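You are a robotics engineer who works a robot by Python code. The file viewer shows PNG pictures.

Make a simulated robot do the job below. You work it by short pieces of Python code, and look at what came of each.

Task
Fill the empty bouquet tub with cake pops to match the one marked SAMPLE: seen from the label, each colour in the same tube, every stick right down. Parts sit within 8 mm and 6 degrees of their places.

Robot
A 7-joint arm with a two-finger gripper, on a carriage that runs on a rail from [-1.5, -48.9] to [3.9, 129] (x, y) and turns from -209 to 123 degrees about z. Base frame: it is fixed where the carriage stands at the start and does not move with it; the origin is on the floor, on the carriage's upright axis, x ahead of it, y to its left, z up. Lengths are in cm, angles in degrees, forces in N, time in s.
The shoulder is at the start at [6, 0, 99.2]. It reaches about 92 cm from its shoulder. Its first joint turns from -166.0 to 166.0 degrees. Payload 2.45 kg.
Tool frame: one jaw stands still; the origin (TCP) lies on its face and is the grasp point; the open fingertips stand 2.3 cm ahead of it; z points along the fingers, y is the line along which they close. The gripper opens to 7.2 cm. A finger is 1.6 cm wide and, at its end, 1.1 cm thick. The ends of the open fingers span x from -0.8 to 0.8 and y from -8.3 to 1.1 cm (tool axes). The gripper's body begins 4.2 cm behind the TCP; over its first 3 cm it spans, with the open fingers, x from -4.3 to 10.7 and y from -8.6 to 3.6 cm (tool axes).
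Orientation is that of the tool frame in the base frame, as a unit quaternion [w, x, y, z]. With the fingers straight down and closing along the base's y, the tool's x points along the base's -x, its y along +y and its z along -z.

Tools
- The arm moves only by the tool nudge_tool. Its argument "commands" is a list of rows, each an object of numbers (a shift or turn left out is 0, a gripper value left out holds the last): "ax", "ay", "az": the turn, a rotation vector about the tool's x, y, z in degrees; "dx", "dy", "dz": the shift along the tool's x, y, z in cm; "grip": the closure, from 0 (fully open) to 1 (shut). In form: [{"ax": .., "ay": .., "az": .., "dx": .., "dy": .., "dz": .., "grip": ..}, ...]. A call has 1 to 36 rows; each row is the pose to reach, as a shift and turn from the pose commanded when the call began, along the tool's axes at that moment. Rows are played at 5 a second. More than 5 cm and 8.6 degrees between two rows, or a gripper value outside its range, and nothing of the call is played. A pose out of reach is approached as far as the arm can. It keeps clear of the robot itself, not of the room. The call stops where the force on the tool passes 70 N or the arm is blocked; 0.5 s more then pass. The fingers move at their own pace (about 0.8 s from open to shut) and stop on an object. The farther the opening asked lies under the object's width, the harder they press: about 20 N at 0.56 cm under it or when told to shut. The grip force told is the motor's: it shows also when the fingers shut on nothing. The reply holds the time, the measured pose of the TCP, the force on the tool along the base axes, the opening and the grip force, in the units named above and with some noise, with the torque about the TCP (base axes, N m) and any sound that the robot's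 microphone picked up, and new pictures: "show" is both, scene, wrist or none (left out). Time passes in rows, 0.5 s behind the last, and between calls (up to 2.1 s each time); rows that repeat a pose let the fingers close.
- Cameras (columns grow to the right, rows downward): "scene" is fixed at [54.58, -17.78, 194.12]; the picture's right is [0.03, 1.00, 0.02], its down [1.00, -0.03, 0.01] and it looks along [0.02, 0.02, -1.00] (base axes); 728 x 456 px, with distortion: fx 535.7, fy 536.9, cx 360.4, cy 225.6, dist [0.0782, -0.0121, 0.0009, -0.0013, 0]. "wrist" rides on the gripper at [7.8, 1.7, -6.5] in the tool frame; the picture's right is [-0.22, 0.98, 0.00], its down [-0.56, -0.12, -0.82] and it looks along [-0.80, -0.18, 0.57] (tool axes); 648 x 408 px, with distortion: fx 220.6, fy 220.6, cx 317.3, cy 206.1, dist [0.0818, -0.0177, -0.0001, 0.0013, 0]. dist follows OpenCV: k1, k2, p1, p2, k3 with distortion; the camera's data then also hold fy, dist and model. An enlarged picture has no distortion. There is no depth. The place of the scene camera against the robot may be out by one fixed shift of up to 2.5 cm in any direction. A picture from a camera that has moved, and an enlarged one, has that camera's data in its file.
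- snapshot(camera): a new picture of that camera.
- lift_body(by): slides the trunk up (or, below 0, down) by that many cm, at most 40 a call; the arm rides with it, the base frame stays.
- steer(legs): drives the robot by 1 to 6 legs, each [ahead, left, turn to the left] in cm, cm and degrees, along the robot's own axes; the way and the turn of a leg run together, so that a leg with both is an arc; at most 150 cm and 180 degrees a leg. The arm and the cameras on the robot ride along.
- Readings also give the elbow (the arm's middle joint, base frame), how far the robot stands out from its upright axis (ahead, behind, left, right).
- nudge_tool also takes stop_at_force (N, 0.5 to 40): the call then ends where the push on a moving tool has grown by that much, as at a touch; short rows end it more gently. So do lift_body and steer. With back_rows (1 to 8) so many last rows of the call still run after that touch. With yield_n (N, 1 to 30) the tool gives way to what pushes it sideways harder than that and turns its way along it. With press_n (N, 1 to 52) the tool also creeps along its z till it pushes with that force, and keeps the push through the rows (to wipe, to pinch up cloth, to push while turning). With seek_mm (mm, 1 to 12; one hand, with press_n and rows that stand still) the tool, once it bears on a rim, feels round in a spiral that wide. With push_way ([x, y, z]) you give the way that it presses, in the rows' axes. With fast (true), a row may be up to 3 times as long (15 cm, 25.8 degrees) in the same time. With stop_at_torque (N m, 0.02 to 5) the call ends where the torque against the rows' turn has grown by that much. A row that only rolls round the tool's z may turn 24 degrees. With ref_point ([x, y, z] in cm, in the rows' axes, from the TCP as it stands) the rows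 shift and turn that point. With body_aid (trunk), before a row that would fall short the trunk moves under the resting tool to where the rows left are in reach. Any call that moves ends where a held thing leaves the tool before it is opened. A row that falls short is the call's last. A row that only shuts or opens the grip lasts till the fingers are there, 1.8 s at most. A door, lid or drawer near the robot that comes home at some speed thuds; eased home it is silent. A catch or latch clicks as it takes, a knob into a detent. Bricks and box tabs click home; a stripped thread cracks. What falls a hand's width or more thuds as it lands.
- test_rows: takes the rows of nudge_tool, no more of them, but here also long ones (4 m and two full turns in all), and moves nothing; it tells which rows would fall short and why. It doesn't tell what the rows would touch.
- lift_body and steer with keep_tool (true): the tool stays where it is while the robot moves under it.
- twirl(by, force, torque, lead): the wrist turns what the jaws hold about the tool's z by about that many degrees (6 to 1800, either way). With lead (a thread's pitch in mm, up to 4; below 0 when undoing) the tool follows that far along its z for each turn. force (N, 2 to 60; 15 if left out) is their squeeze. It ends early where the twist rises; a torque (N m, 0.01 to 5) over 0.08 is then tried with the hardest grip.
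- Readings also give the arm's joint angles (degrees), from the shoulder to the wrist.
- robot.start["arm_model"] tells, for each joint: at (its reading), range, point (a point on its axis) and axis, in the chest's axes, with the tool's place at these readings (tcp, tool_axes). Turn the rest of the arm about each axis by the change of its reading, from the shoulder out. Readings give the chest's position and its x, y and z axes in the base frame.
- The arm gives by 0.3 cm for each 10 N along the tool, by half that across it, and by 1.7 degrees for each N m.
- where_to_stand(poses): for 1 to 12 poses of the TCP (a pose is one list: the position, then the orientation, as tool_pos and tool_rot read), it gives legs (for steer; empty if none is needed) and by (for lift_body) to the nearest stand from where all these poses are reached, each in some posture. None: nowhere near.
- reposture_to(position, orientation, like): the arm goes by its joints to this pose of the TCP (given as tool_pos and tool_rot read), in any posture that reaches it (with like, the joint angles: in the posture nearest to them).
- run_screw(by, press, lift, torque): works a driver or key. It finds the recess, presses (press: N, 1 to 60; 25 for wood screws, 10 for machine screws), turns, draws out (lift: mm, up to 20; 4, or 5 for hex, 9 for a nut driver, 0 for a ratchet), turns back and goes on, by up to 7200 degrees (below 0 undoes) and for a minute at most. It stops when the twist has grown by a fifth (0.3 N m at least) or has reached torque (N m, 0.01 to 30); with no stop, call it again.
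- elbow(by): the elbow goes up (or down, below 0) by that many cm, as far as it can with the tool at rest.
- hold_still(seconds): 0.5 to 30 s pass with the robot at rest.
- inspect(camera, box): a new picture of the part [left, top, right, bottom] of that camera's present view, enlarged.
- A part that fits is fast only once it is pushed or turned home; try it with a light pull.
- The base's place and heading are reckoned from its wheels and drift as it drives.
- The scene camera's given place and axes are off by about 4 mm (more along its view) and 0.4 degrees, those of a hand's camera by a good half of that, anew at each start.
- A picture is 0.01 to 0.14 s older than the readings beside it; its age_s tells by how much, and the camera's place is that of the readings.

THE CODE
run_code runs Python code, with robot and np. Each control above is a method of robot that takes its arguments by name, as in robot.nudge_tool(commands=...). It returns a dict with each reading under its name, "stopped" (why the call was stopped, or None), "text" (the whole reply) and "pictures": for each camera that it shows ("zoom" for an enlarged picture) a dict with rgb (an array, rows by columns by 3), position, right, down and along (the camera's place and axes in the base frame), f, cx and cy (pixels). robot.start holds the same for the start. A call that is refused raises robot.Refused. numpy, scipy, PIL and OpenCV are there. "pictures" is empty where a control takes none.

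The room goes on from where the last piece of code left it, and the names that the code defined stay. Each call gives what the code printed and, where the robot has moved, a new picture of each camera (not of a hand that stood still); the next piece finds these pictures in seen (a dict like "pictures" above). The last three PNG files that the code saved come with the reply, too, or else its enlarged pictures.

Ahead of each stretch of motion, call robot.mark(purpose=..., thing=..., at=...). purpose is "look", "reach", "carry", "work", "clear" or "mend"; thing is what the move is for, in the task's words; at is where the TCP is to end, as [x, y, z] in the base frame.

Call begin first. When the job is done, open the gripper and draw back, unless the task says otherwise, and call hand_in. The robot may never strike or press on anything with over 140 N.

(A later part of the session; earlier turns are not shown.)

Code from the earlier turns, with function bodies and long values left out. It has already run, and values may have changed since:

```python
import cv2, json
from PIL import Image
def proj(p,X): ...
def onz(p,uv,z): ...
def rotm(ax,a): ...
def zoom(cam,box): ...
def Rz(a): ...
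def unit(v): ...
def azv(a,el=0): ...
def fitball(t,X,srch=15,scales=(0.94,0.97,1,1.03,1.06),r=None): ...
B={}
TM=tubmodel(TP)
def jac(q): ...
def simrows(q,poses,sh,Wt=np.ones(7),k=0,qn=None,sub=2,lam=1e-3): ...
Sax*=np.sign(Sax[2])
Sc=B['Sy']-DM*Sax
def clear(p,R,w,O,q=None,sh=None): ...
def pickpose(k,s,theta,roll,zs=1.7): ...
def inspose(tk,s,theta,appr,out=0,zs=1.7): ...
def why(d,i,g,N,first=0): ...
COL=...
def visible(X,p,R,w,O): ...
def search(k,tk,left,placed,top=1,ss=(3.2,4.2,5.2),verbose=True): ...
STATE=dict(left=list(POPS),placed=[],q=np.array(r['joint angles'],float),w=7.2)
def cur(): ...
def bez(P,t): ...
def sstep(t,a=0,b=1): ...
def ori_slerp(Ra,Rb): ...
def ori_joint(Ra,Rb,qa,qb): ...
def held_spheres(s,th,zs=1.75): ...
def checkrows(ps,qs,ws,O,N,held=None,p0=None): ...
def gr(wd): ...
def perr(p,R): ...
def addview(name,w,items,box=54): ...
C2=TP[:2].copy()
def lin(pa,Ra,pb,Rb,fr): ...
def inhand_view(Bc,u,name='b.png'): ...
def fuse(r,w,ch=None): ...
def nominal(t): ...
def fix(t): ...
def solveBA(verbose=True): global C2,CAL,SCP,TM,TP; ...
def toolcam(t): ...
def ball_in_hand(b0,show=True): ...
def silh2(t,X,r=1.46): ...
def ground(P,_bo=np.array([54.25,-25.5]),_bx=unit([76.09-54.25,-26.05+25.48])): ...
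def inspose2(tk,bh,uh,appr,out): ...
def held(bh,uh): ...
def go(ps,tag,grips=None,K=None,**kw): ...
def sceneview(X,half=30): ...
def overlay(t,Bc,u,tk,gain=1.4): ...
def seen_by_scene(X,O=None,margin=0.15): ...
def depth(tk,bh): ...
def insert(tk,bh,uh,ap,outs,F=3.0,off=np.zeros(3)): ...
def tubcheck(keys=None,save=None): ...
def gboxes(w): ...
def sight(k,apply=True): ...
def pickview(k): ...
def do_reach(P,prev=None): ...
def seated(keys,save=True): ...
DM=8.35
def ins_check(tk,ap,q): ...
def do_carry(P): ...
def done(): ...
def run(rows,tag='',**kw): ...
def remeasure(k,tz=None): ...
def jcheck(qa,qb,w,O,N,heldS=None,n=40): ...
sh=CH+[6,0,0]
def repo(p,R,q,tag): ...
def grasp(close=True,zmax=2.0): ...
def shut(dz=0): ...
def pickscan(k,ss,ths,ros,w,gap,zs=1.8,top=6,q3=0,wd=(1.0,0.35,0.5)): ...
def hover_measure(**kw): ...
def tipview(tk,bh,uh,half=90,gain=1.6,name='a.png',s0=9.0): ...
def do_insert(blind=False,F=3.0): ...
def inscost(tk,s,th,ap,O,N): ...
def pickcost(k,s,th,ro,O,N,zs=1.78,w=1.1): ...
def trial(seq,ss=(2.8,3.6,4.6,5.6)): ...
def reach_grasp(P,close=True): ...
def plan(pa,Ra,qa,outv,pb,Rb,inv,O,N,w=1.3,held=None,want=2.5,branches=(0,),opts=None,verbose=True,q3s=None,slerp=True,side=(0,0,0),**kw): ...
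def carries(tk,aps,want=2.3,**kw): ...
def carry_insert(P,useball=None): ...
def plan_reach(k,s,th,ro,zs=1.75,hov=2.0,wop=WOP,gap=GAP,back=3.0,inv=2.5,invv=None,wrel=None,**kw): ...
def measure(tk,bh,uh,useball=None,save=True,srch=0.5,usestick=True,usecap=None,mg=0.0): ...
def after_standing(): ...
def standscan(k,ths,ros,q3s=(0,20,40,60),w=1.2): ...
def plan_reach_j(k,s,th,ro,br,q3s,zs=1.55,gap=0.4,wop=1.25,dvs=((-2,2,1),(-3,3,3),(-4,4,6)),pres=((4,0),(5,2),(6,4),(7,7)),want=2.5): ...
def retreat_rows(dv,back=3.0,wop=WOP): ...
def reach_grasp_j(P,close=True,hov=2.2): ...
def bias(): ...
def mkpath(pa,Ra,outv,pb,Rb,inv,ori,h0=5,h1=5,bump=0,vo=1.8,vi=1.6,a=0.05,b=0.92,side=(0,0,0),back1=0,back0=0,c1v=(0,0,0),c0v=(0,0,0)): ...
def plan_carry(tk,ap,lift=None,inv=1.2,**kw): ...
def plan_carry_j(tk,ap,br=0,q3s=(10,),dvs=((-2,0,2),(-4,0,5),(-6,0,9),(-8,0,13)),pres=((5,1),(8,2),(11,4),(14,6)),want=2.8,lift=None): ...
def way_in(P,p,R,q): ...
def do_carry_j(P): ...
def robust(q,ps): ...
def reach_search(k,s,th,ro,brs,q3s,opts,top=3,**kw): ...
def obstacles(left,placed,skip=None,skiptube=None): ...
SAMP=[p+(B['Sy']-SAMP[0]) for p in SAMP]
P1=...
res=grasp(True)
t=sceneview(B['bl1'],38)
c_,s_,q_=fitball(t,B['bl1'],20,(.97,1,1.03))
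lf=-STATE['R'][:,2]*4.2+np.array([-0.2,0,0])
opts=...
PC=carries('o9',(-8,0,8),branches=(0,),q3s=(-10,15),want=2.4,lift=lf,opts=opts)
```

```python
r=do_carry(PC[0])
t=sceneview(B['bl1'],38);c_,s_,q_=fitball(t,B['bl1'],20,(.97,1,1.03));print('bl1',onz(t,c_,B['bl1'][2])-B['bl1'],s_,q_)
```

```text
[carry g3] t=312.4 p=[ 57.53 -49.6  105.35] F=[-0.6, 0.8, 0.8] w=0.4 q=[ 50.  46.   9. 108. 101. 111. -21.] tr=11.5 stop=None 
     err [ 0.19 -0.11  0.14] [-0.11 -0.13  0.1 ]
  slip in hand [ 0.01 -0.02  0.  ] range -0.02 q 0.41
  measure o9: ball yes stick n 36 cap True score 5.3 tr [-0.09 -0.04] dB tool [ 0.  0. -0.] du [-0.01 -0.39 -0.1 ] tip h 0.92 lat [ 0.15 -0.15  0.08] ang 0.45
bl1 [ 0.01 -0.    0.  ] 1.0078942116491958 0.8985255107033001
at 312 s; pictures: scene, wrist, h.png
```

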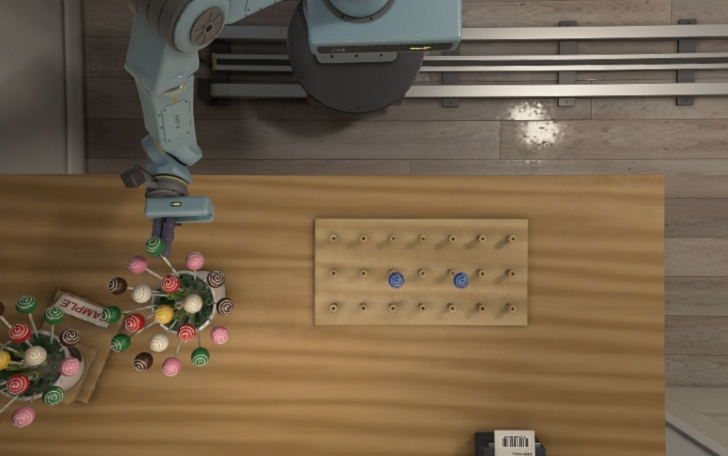

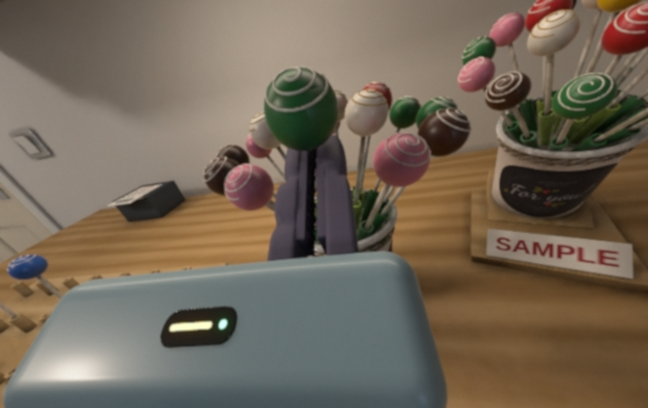

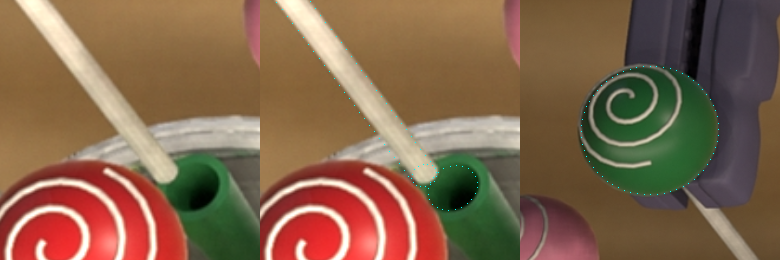

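```python
ts=zoom('wrist',[420,0,648,290]);Image.fromarray(ts['rgb']).save('s.png')
ok=do_insert(blind=False)
print(ok)
```

```text
[insert o9] t=316.2 p=[ 59.42 -49.44 101.48] F=[-0.3, -0.9, 1.1] w=0.4 q=[ 49.  51.   9. 105. 101. 112. -24.] tr=11.5 stop=stopped in row 16: the force on the tool changed by as much as was ask 
     err [-0.3  -0.06  0.41] [ 0.01 -0.2  -0.04]
     ball 8.39 over mouth, lat [-0.05 -0.05 -0.03], axial force 1.1, side [ 0.26 -0.88  0.13] torque [-0.01, -0.04, 0.0]
  tub: no mouth visible
  slip in hand [ 0.01 -0.03 -0.  ]
True
at 316 s; pictures: scene, wrist, s.png
```

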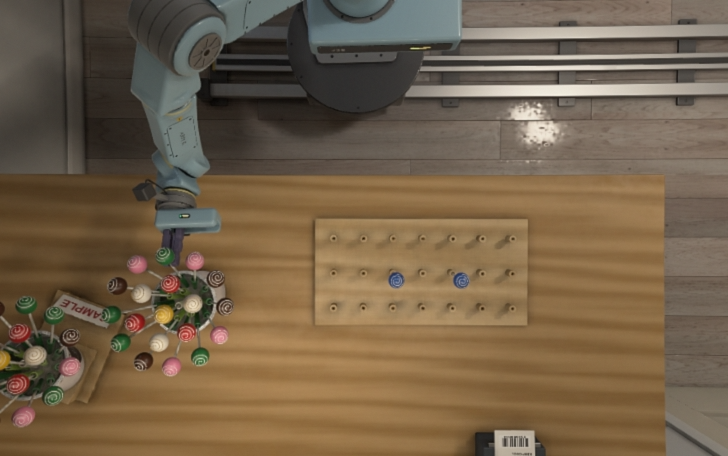

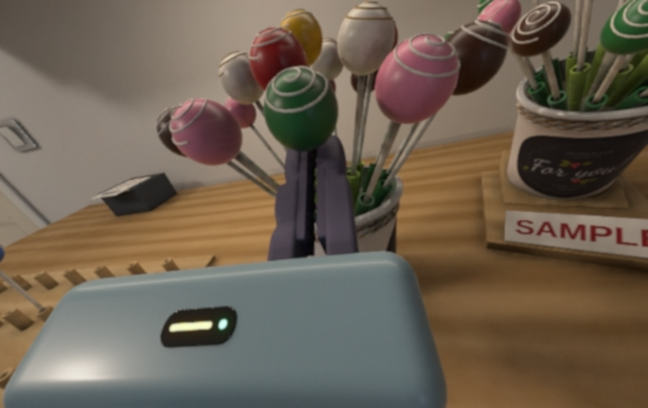

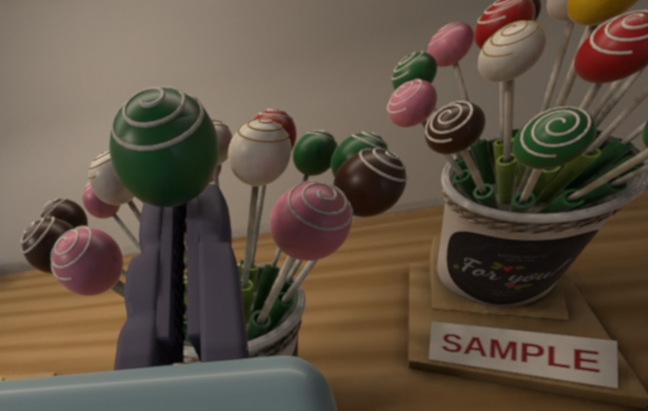

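```python
done()
O,N=obstacles(STATE['left'],STATE['placed'])
print(STATE['R'][:,2])
for dv in [(-7,0,3),(-8,1,5),(-9,2,4)]:
    ps=retreat_rows(np.array(dv,float),3.0,1.05)
    qs=simrows(STATE['q'],ps[1:],sh,sub=2,lam=0.01)
    n=len(ps);ws=[1.05]*(n-1);ws[-2:]=[7.2,7.2]
    print(dv,n,[(round(float(x[0]),1),x[1]) for x in checkrows(ps[1:],qs,ws,O,N)],qs[-1].round(),ps[-1][0])
print(gr(1.05),gr(7.2))
```

```text
[ 0.91 -0.    0.42]
(-7, 0, 3) 8 [(0.2, 'fix-@o9'), (0.3, 'fix-@o9'), (1.6, 'fix-@o9'), (3.1, 'fix-@o9'), (4.7, 'fix-@o9'), (6.0, 'fix-@o9'), (6.4, 'fix-@o9')] [ 59.  45.  10. 119.  87. 123. -32.] [ 49.43 -49.7  103.09]
(-8, 1, 5) 9 [(0.2, 'fix-@o9'), (0.3, 'fix-@o9'), (1.5, 'fix-@o9'), (2.7, 'fix-@o9'), (4.0, 'fix-@o9'), (5.5, 'fix-@o9'), (6.9, 'fix-@o9'), (7.4, 'fix-@o9')] [ 59.  41.  10. 122.  87. 123. -31.] [ 48.43 -48.7  105.09]
(-9, 2, 4) 9 [(0.2, 'fix-@o9'), (0.3, 'fix-@o9'), (1.6, 'fix-@o9'), (3.0, 'fix-@o9'), (4.6, 'fix-@o9'), (6.3, 'fix-@o9'), (7.8, 'fix-@o9'), (8.4, 'fix-@o9')] [ 61.  42.  11. 124.  85. 125. -35.] [ 47.43 -47.7  104.09]
0.8541666666666666 0.0
at 316 s; pictures: none, as the robot has not moved
```

```python
ps=retreat_rows(np.array((-9,2,4),float),3.0,1.05);n=len(ps)
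W=[1.05]*(n-3)+[7.2]*3
qs=simrows(STATE['q'],ps[1:],sh,sub=2,lam=0.01);cs=checkrows(ps[1:],qs,W[1:],O,N);print([(round(float(x[0]),1),x[1]) for x in cs])
assert min(c[0] for c in cs[-3:])>3
robot.mark(purpose='clear',thing='green cake pop',at=ps[-1][0].round(1).tolist())
r=go(ps,'release',[gr(w) for w in W])
print(r['gripper_width'],r['text'][-300:])
out=seated(list(TM))
t1=zoom('scene',[88,232,248,392]);t2=zoom('scene',[0,280,130,440])
Image.fromarray(t1['rgb']).save('f1.png');Image.fromarray(t2['rgb']).save('f2.png')
```

```text
[(0.2, 'fix-@o9'), (0.3, 'fix-@o9'), (1.6, 'fix-@o9'), (3.0, 'fix-@o9'), (4.6, 'fix-@o9'), (6.3, 'fix-@o9'), (7.8, 'fix-@o9'), (8.4, 'fix-@o9')]
[release] t=318.4 p=[ 47.42 -47.65 104.01] F=[-0.8, -0.1, -0.1] w=7.17 q=[ 60.  42.  11. 125.  85. 125. -36.] tr=11.5 stop=None 
     err [-0.    0.06 -0.09] [-0.11  0.17 -0.26]
7.17  126.81]
joints allow a turn about the tool's z of: [210.0, -130.0]
trunk travel left (down, up): [-47.5, 11.5]
robot x, y, heading: [-0.24, -14.89, 0.0]
stands out: [50.3, 22.8, 165.3, 55.3]
chest position: [-0.48, -15.0, 99.12]
chest axes: [[1.0, 0.0, 0.0001], [0.0, 1.0, 0.0], [-0.0001, 0.0, 1.0]]
  seated c: off [ 0.04  0.27 -0.09] |0.29| scale 1.021 q 0.59
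  seated i0: off [ 0.01  0.29 -0.08] |0.30| scale 1.026 q 0.86
  seated i1: off [ 0.26  0.21 -0.01] |0.33| scale 1.002 q 0.56
  seated i2: off [0.35 0.07 0.05] |0.36| scale 1.019 q 0.62
  seated i3: off [ 0.01 -0.29  0.12] |0.31| scale 1.008 q 0.63
  seated i4: off [-0.25 -0.23  0.06] |0.34| scale 1.027 q 0.69
  seated i5: off [-0.3   0.08 -0.06] |0.32| scale 1.023 q 0.76
  seated o0: off [ 0.03  0.32 -0.07] |0.33| scale 1.008 q 0.81
  seated o1: off [ 0.21  0.3  -0.03] |0.37| scale 1.016 q 0.67
  seated o2: off [ 0.25  0.22 -0.  ] |0.34| scale 1.004 q 0.71
  seated o3: off [ 0.3  -0.02  0.09] |0.32| scale 1.026 q 0.62
  seated o4: off [ 0.26 -0.01  0.07] |0.27| scale 1.005 q 0.69
  seated o5: off [ 0.11 -0.19  0.11] |0.24| scale 0.999 q 0.69
  seated o6: off [-0.1  -0.22  0.08] |0.26| scale 0.993 q 0.72
  seated o7: off [-0.25 -0.16  0.04] |0.30| scale 0.999 q 0.71
  seated o8: off [-0.31 -0.06 -0.  ] |0.32| scale 1.021 q 0.61
  seated o9: off [-0.31  0.06 -0.04] |0.32| scale 0.996 q 0.63
  seated o10: off [-0.17  0.31 -0.1 ] |0.37| scale 1.017 q 0.67
  seated o11: off [-0.22  0.25 -0.09] |0.34| scale 1.001 q 0.70
at 318 s; pictures: scene, wrist, b.png, f1.png, f2.png
```

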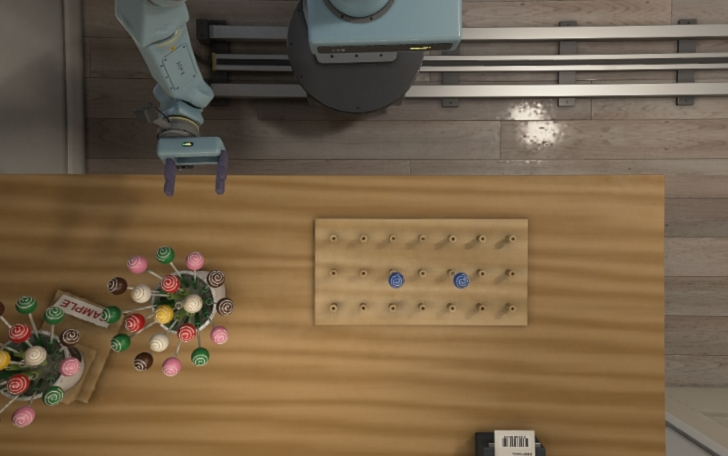

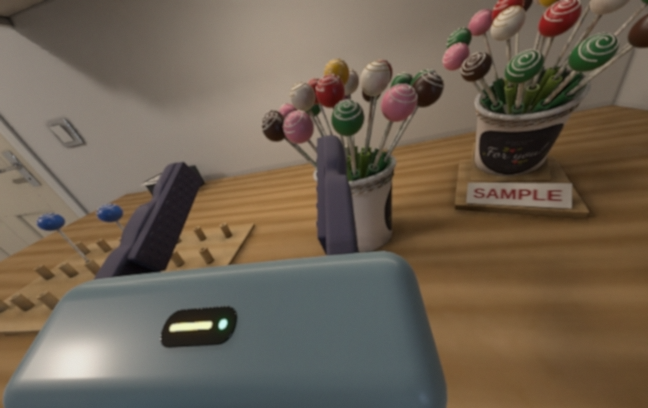

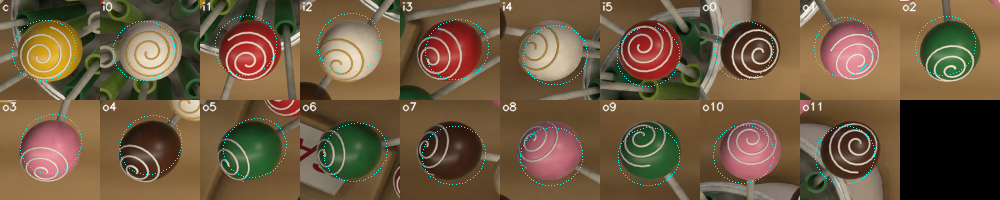

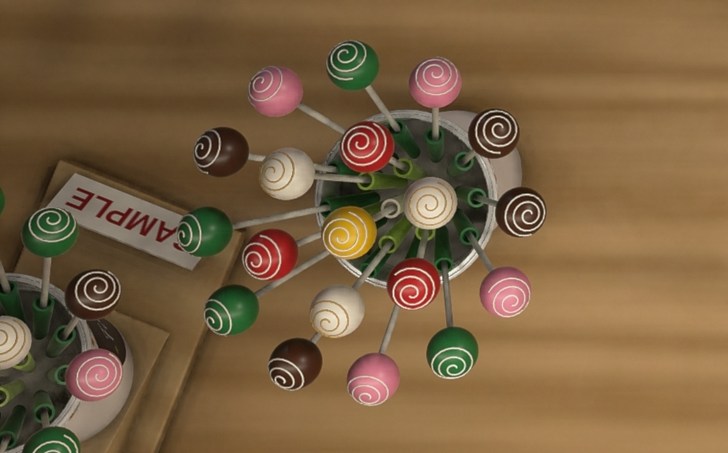

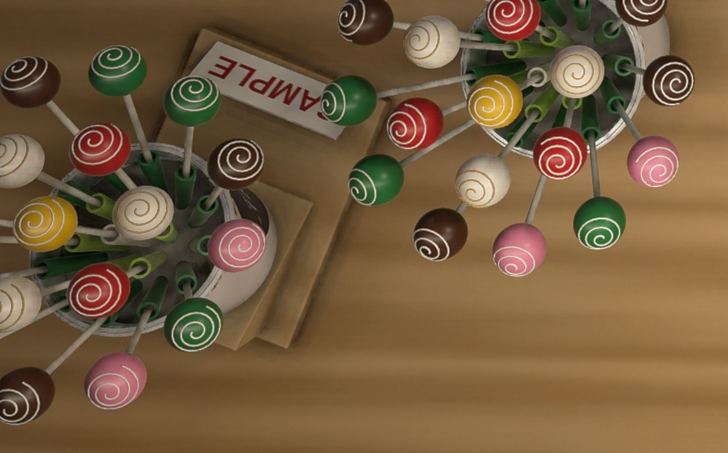

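```python
print(Sc,Sax,C2,TM['c'],len(SAMP))
CC=dict(y=(255,230,0),r=(255,0,0),w=(255,255,255),g=(0,255,0),b=(150,80,20),p=(255,120,220))
print(COL)
print({k:round(float(np.degrees(np.arctan2(TM[k][1][1],TM[k][1][0]))%360)) for k in TM})
m0=TM['c'][0]
tw=fix(zoom('wrist',[425,0,648,225]));ts=fix(zoom('scene',[0,285,110,435]));tl=fix(zoom('wrist',[250,45,460,260]))
SA=np.array(SAMP)
def model(d): return {k:Sc+Rz(d)@(TM[k][0]+DM*TM[k][1]-m0) for k in TM}
print('Rz(90)',Rz(90).round(2))
for d in range(-170,-109,5):
    M=np.array(list(model(d).values()));print(d,round(float(np.linalg.norm(M[:,None]-SA[None],axis=2).min(1).mean()),2),end='; ')
M=model(-140)
ims=[]
for t in (tw,ts):
    im=np.clip(t['rgb'].astype(float)*1.3,0,255).astype(np.uint8).copy()
    for k,X in M.items():
        uv=proj(t,X)[0];c=tuple(int(v) for v in uv)
        if -50<c[0]<900 and -50<c[1]<900:
            cv2.circle(im,c,8,(0,0,0),-1);cv2.circle(im,c,6,CC[COL[k]],-1);cv2.putText(im,k,(c[0]+8,c[1]-6),0,.45,(0,255,255),1)
    # label centre line
    for z in np.arange(4,14,.5):
        X=Sc+np.array([0,0,-z])+(5.9-0.12*z)*azv(287-140);c=tuple(int(v) for v in proj(t,X)[0]);cv2.circle(im,c,2,(0,255,255),-1)
    ims.append(im)
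Image.fromarray(ims[0]).save('c1.png');Image.fromarray(ims[1]).save('c2.png')
im=np.clip(tl['rgb'].astype(float)*1.3,0,255).astype(np.uint8).copy()
for az in (287-45,287):
  for z in np.arange(4,14,.5):
    X=m0+np.array([0,0,-z])+(5.9-0.12*z)*azv(az);c=tuple(int(v) for v in proj(tl,X)[0]);cv2.circle(im,c,1,(0,255,255),-1)
Image.fromarray(im).save('c3.png')
```

```text
[ 77.2  -73.66 101.85] [-0.32  0.13  0.94] [ 68.88 -49.03] (array([ 68.88, -49.03,  99.42]), array([0., 0., 1.])) 19
{'c': 'y', 'i3': 'r', 'i1': 'r', 'i5': 'r', 'i0': 'w', 'i2': 'w', 'i4': 'w', 'o5': 'g', 'o6': 'g', 'o4': 'b', 'o7': 'b', 'o3': 'p', 'o8': 'p', 'o2': 'g', 'o9': 'g', 'o1': 'p', 'o10': 'p', 'o0': 'b', 'o11': 'b'}
{'c': 0, 'i0': 107, 'i1': 47, 'i2': 347, 'i3': 287, 'i4': 227, 'i5': 167, 'o0': 92, 'o1': 62, 'o2': 32, 'o3': 2, 'o4': 332, 'o5': 302, 'o6': 272, 'o7': 242, 'o8': 212, 'o9': 182, 'o10': 152, 'o11': 122}
Rz(90) [[ 0. -1.  0.]
 [ 1.  0.  0.]
 [ 0.  0.  1.]]
-170 2.28; -165 2.35; -160 2.38; -155 2.4; -150 2.36; -145 2.32; -140 2.38; -135 2.52; -130 2.53; -125 2.51; -120 2.4; -115 2.3; -110 2.28;
at 318 s; pictures: c1.png, c2.png, c3.png
```

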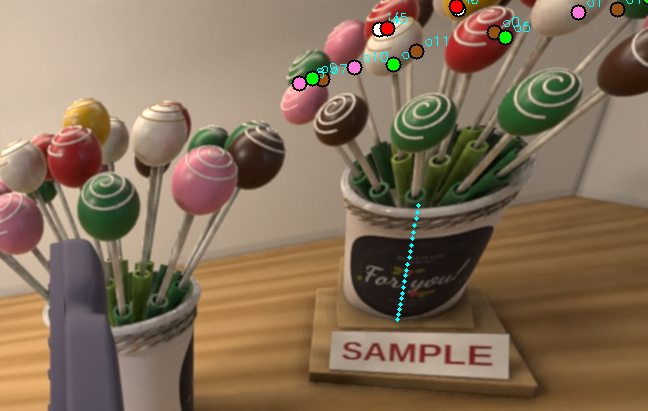

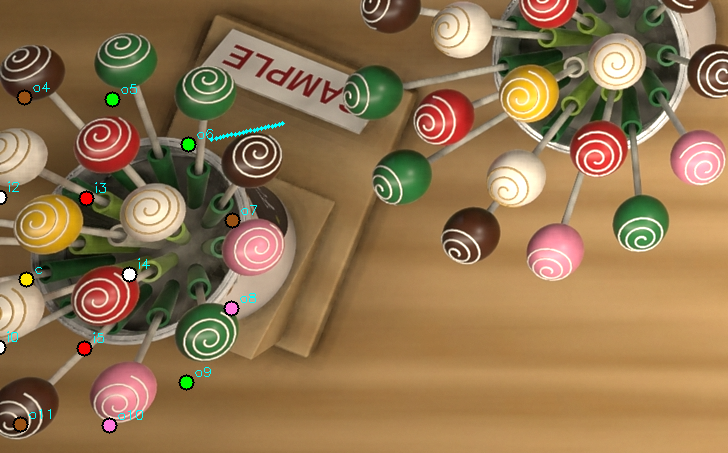

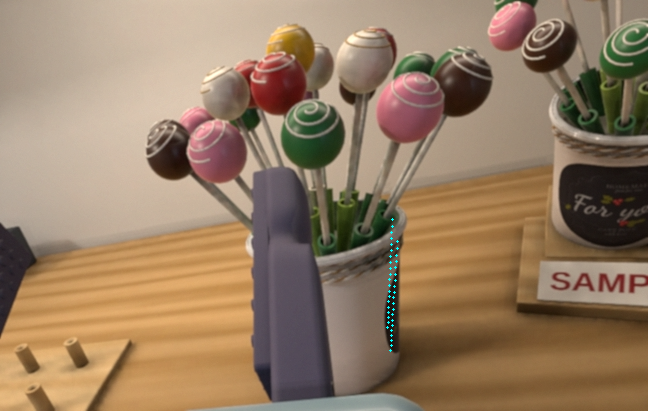

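```python
Rt=rotm(unit(np.cross([0,0,1],Sax)),np.arccos(Sax[2]))
def model(d): return {k:Sc+Rt@Rz(d)@(TM[k][0]+DM*TM[k][1]-m0) for k in TM}
best=[]
for d in range(-160,-109,1):
    M=np.array(list(model(d).values()));best.append((round(float(np.linalg.norm(M[:,None]-SA[None],axis=2).min(1).mean()),2),d))
best.sort();print(best[:5]);d=best[0][1];M=model(d)
ims=[]
for t in (tw,ts):
    im=np.clip(t['rgb'].astype(float)*1.3,0,255).astype(np.uint8).copy()
    for k,X in M.items():
        uv=proj(t,X)[0];c=tuple(int(v) for v in uv)
        if -50<c[0]<900 and -50<c[1]<900:
            cv2.circle(im,c,8,(0,0,0),-1);cv2.circle(im,c,6,CC[COL[k]],-1);cv2.putText(im,k,(c[0]+8,c[1]-6),0,.45,(0,255,255),1)
    for az in (242,287,332):
      for z in np.arange(4,14,.5):
        X=Sc+Rt@Rz(d)@(np.array([0,0,-z])+(5.9-0.12*z)*azv(az));c=tuple(int(v) for v in proj(t,X)[0]);cv2.circle(im,c,1,(0,255,255),-1)
    ims.append(im)
Image.fromarray(ims[0]).save('c1.png');Image.fromarray(ims[1]).save('c2.png')
s0=robot.start['pictures']['scene']['rgb'];s1=robot.snapshot(camera='scene')['pictures']['scene']['rgb']
Image.fromarray(np.vstack([s0[170:456],s1[170:456]])).save('c3.png')
```

```text
[(0.2, -130), (0.22, -131), (0.22, -129), (0.3, -132), (0.31, -128)]
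at 318 s; pictures: c1.png, c2.png, c3.png
```

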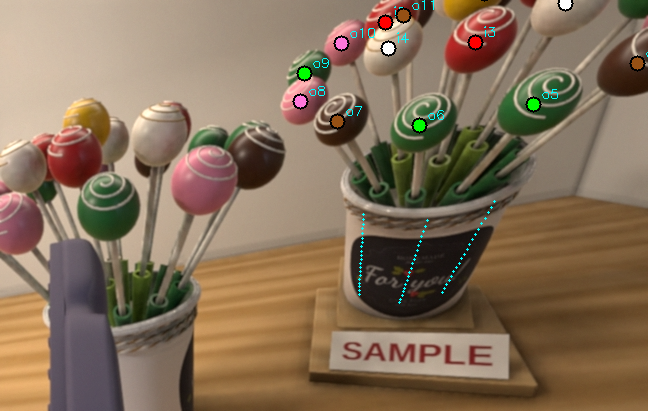

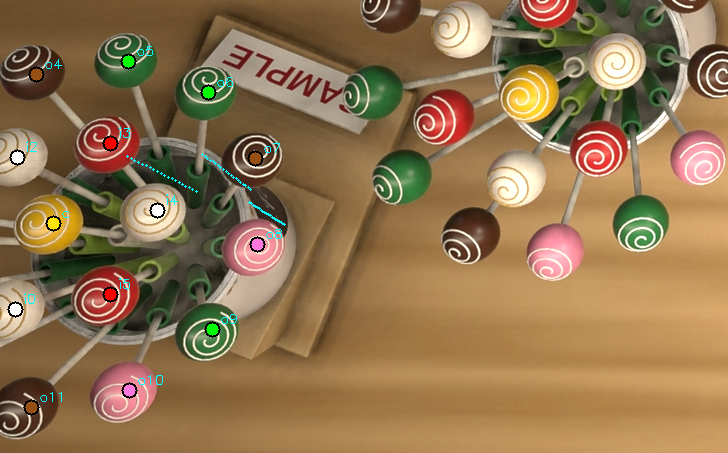

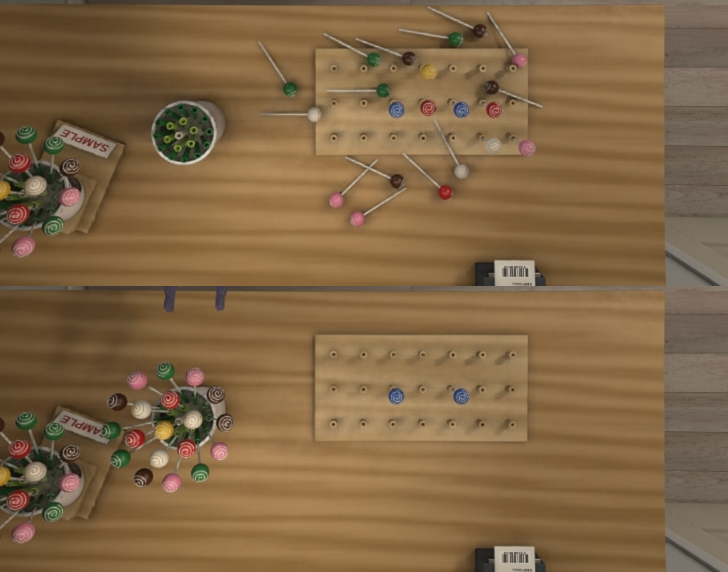

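```python
pics=[]
def walk(v,name,dep=0):
    if isinstance(v,dict):
        if 'rgb' in v and 'position' in v: pics.append((name,v));return
        if dep<3:
            for k_,x in list(v.items())[:200]: walk(x,f'{name}[{k_}]',dep+1)
    elif isinstance(v,(list,tuple)) and dep<3:
        for i_,x in enumerate(v[:200]):
            if isinstance(x,(dict,list,tuple)): walk(x,f'{name}[{i_}]',dep+1)
for n_,v_ in list(globals().items()):
    if n_ not in('pics','__builtins__'): walk(v_,n_)
walk(robot.start,'start')
far=['o0','o1','o2','o3','i1'];good=[]
for n_,p_ in pics:
    try:
        X=np.array([M[k] for k in far]);dep=(X-p_['position'])@p_['along'];uv=proj(p_,X);h_,w_=p_['rgb'].shape[:2]
        ins=(dep>0)&(uv[:,0]>3)&(uv[:,0]<w_-3)&(uv[:,1]>3)&(uv[:,1]<h_-3)
        if ins.sum()>=4: good.append((float(p_['f']/dep.mean()),n_,p_,int(ins.sum())))
    except Exception as e: pass
good.sort(key=lambda g:-g[0]);print(len(pics),[(round(g[0],1),g[1],g[3],np.round(g[2]['position'])) for g in good[:12]])
used=[];i_=0
for g in good:
    if any(np.linalg.norm(g[2]['position']-u_)<3 for u_ in used): continue
    used.append(np.array(g[2]['position']));t=g[2];im=np.clip(t['rgb'].astype(float)*1.2,0,255).astype(np.uint8).copy()
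    for k in far:
        c=tuple(int(v) for v in proj(t,M[k])[0]);cv2.circle(im,c,4,(0,0,0),-1);cv2.circle(im,c,3,CC[COL[k]],-1);cv2.putText(im,k,(c[0]+5,c[1]-5),0,.4,(0,255,255),1)
    Image.fromarray(im).save(f'd{i_}.png');i_+=1
    if i_==3: break
```

```text
244 [(22.7, 'VF[W1][12]', 5, array([ 33.,   5., 130.])), (22.7, 'SAw1b', 5, array([ 33.,   5., 129.])), (22.7, 'VIEWS[W1][12]', 5, array([ 33.,   5., 129.])), (21.4, 'WL_s', 5, array([ 55., -68., 127.])), (15.4, 'SAw1', 5, array([ 33.,   5., 129.])), (9.9, 'WL0', 5, array([ 55., -68., 127.])), (9.9, 'FULL[W2]', 5, array([ 55., -68., 127.])), (9.9, 'CAMS[W2]', 5, array([ 55., -68., 127.]))]
at 318 s; pictures: d0.png, d1.png
```

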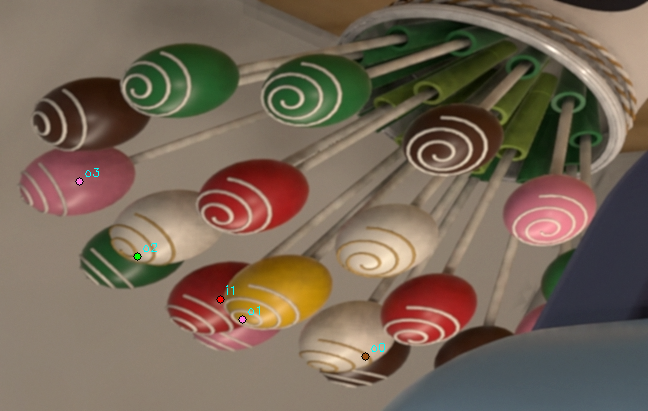

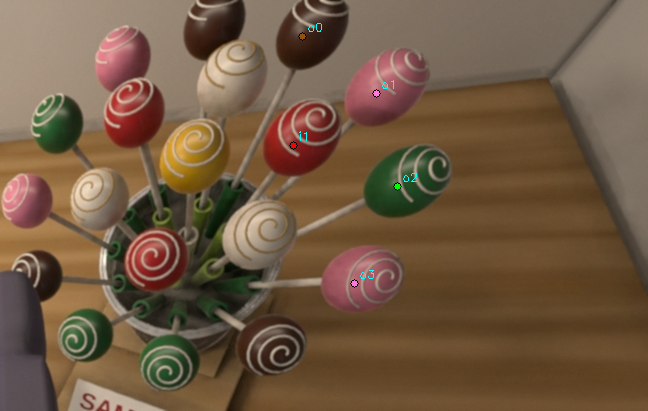

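Request:
hand_in()

```text
Handed in.
```

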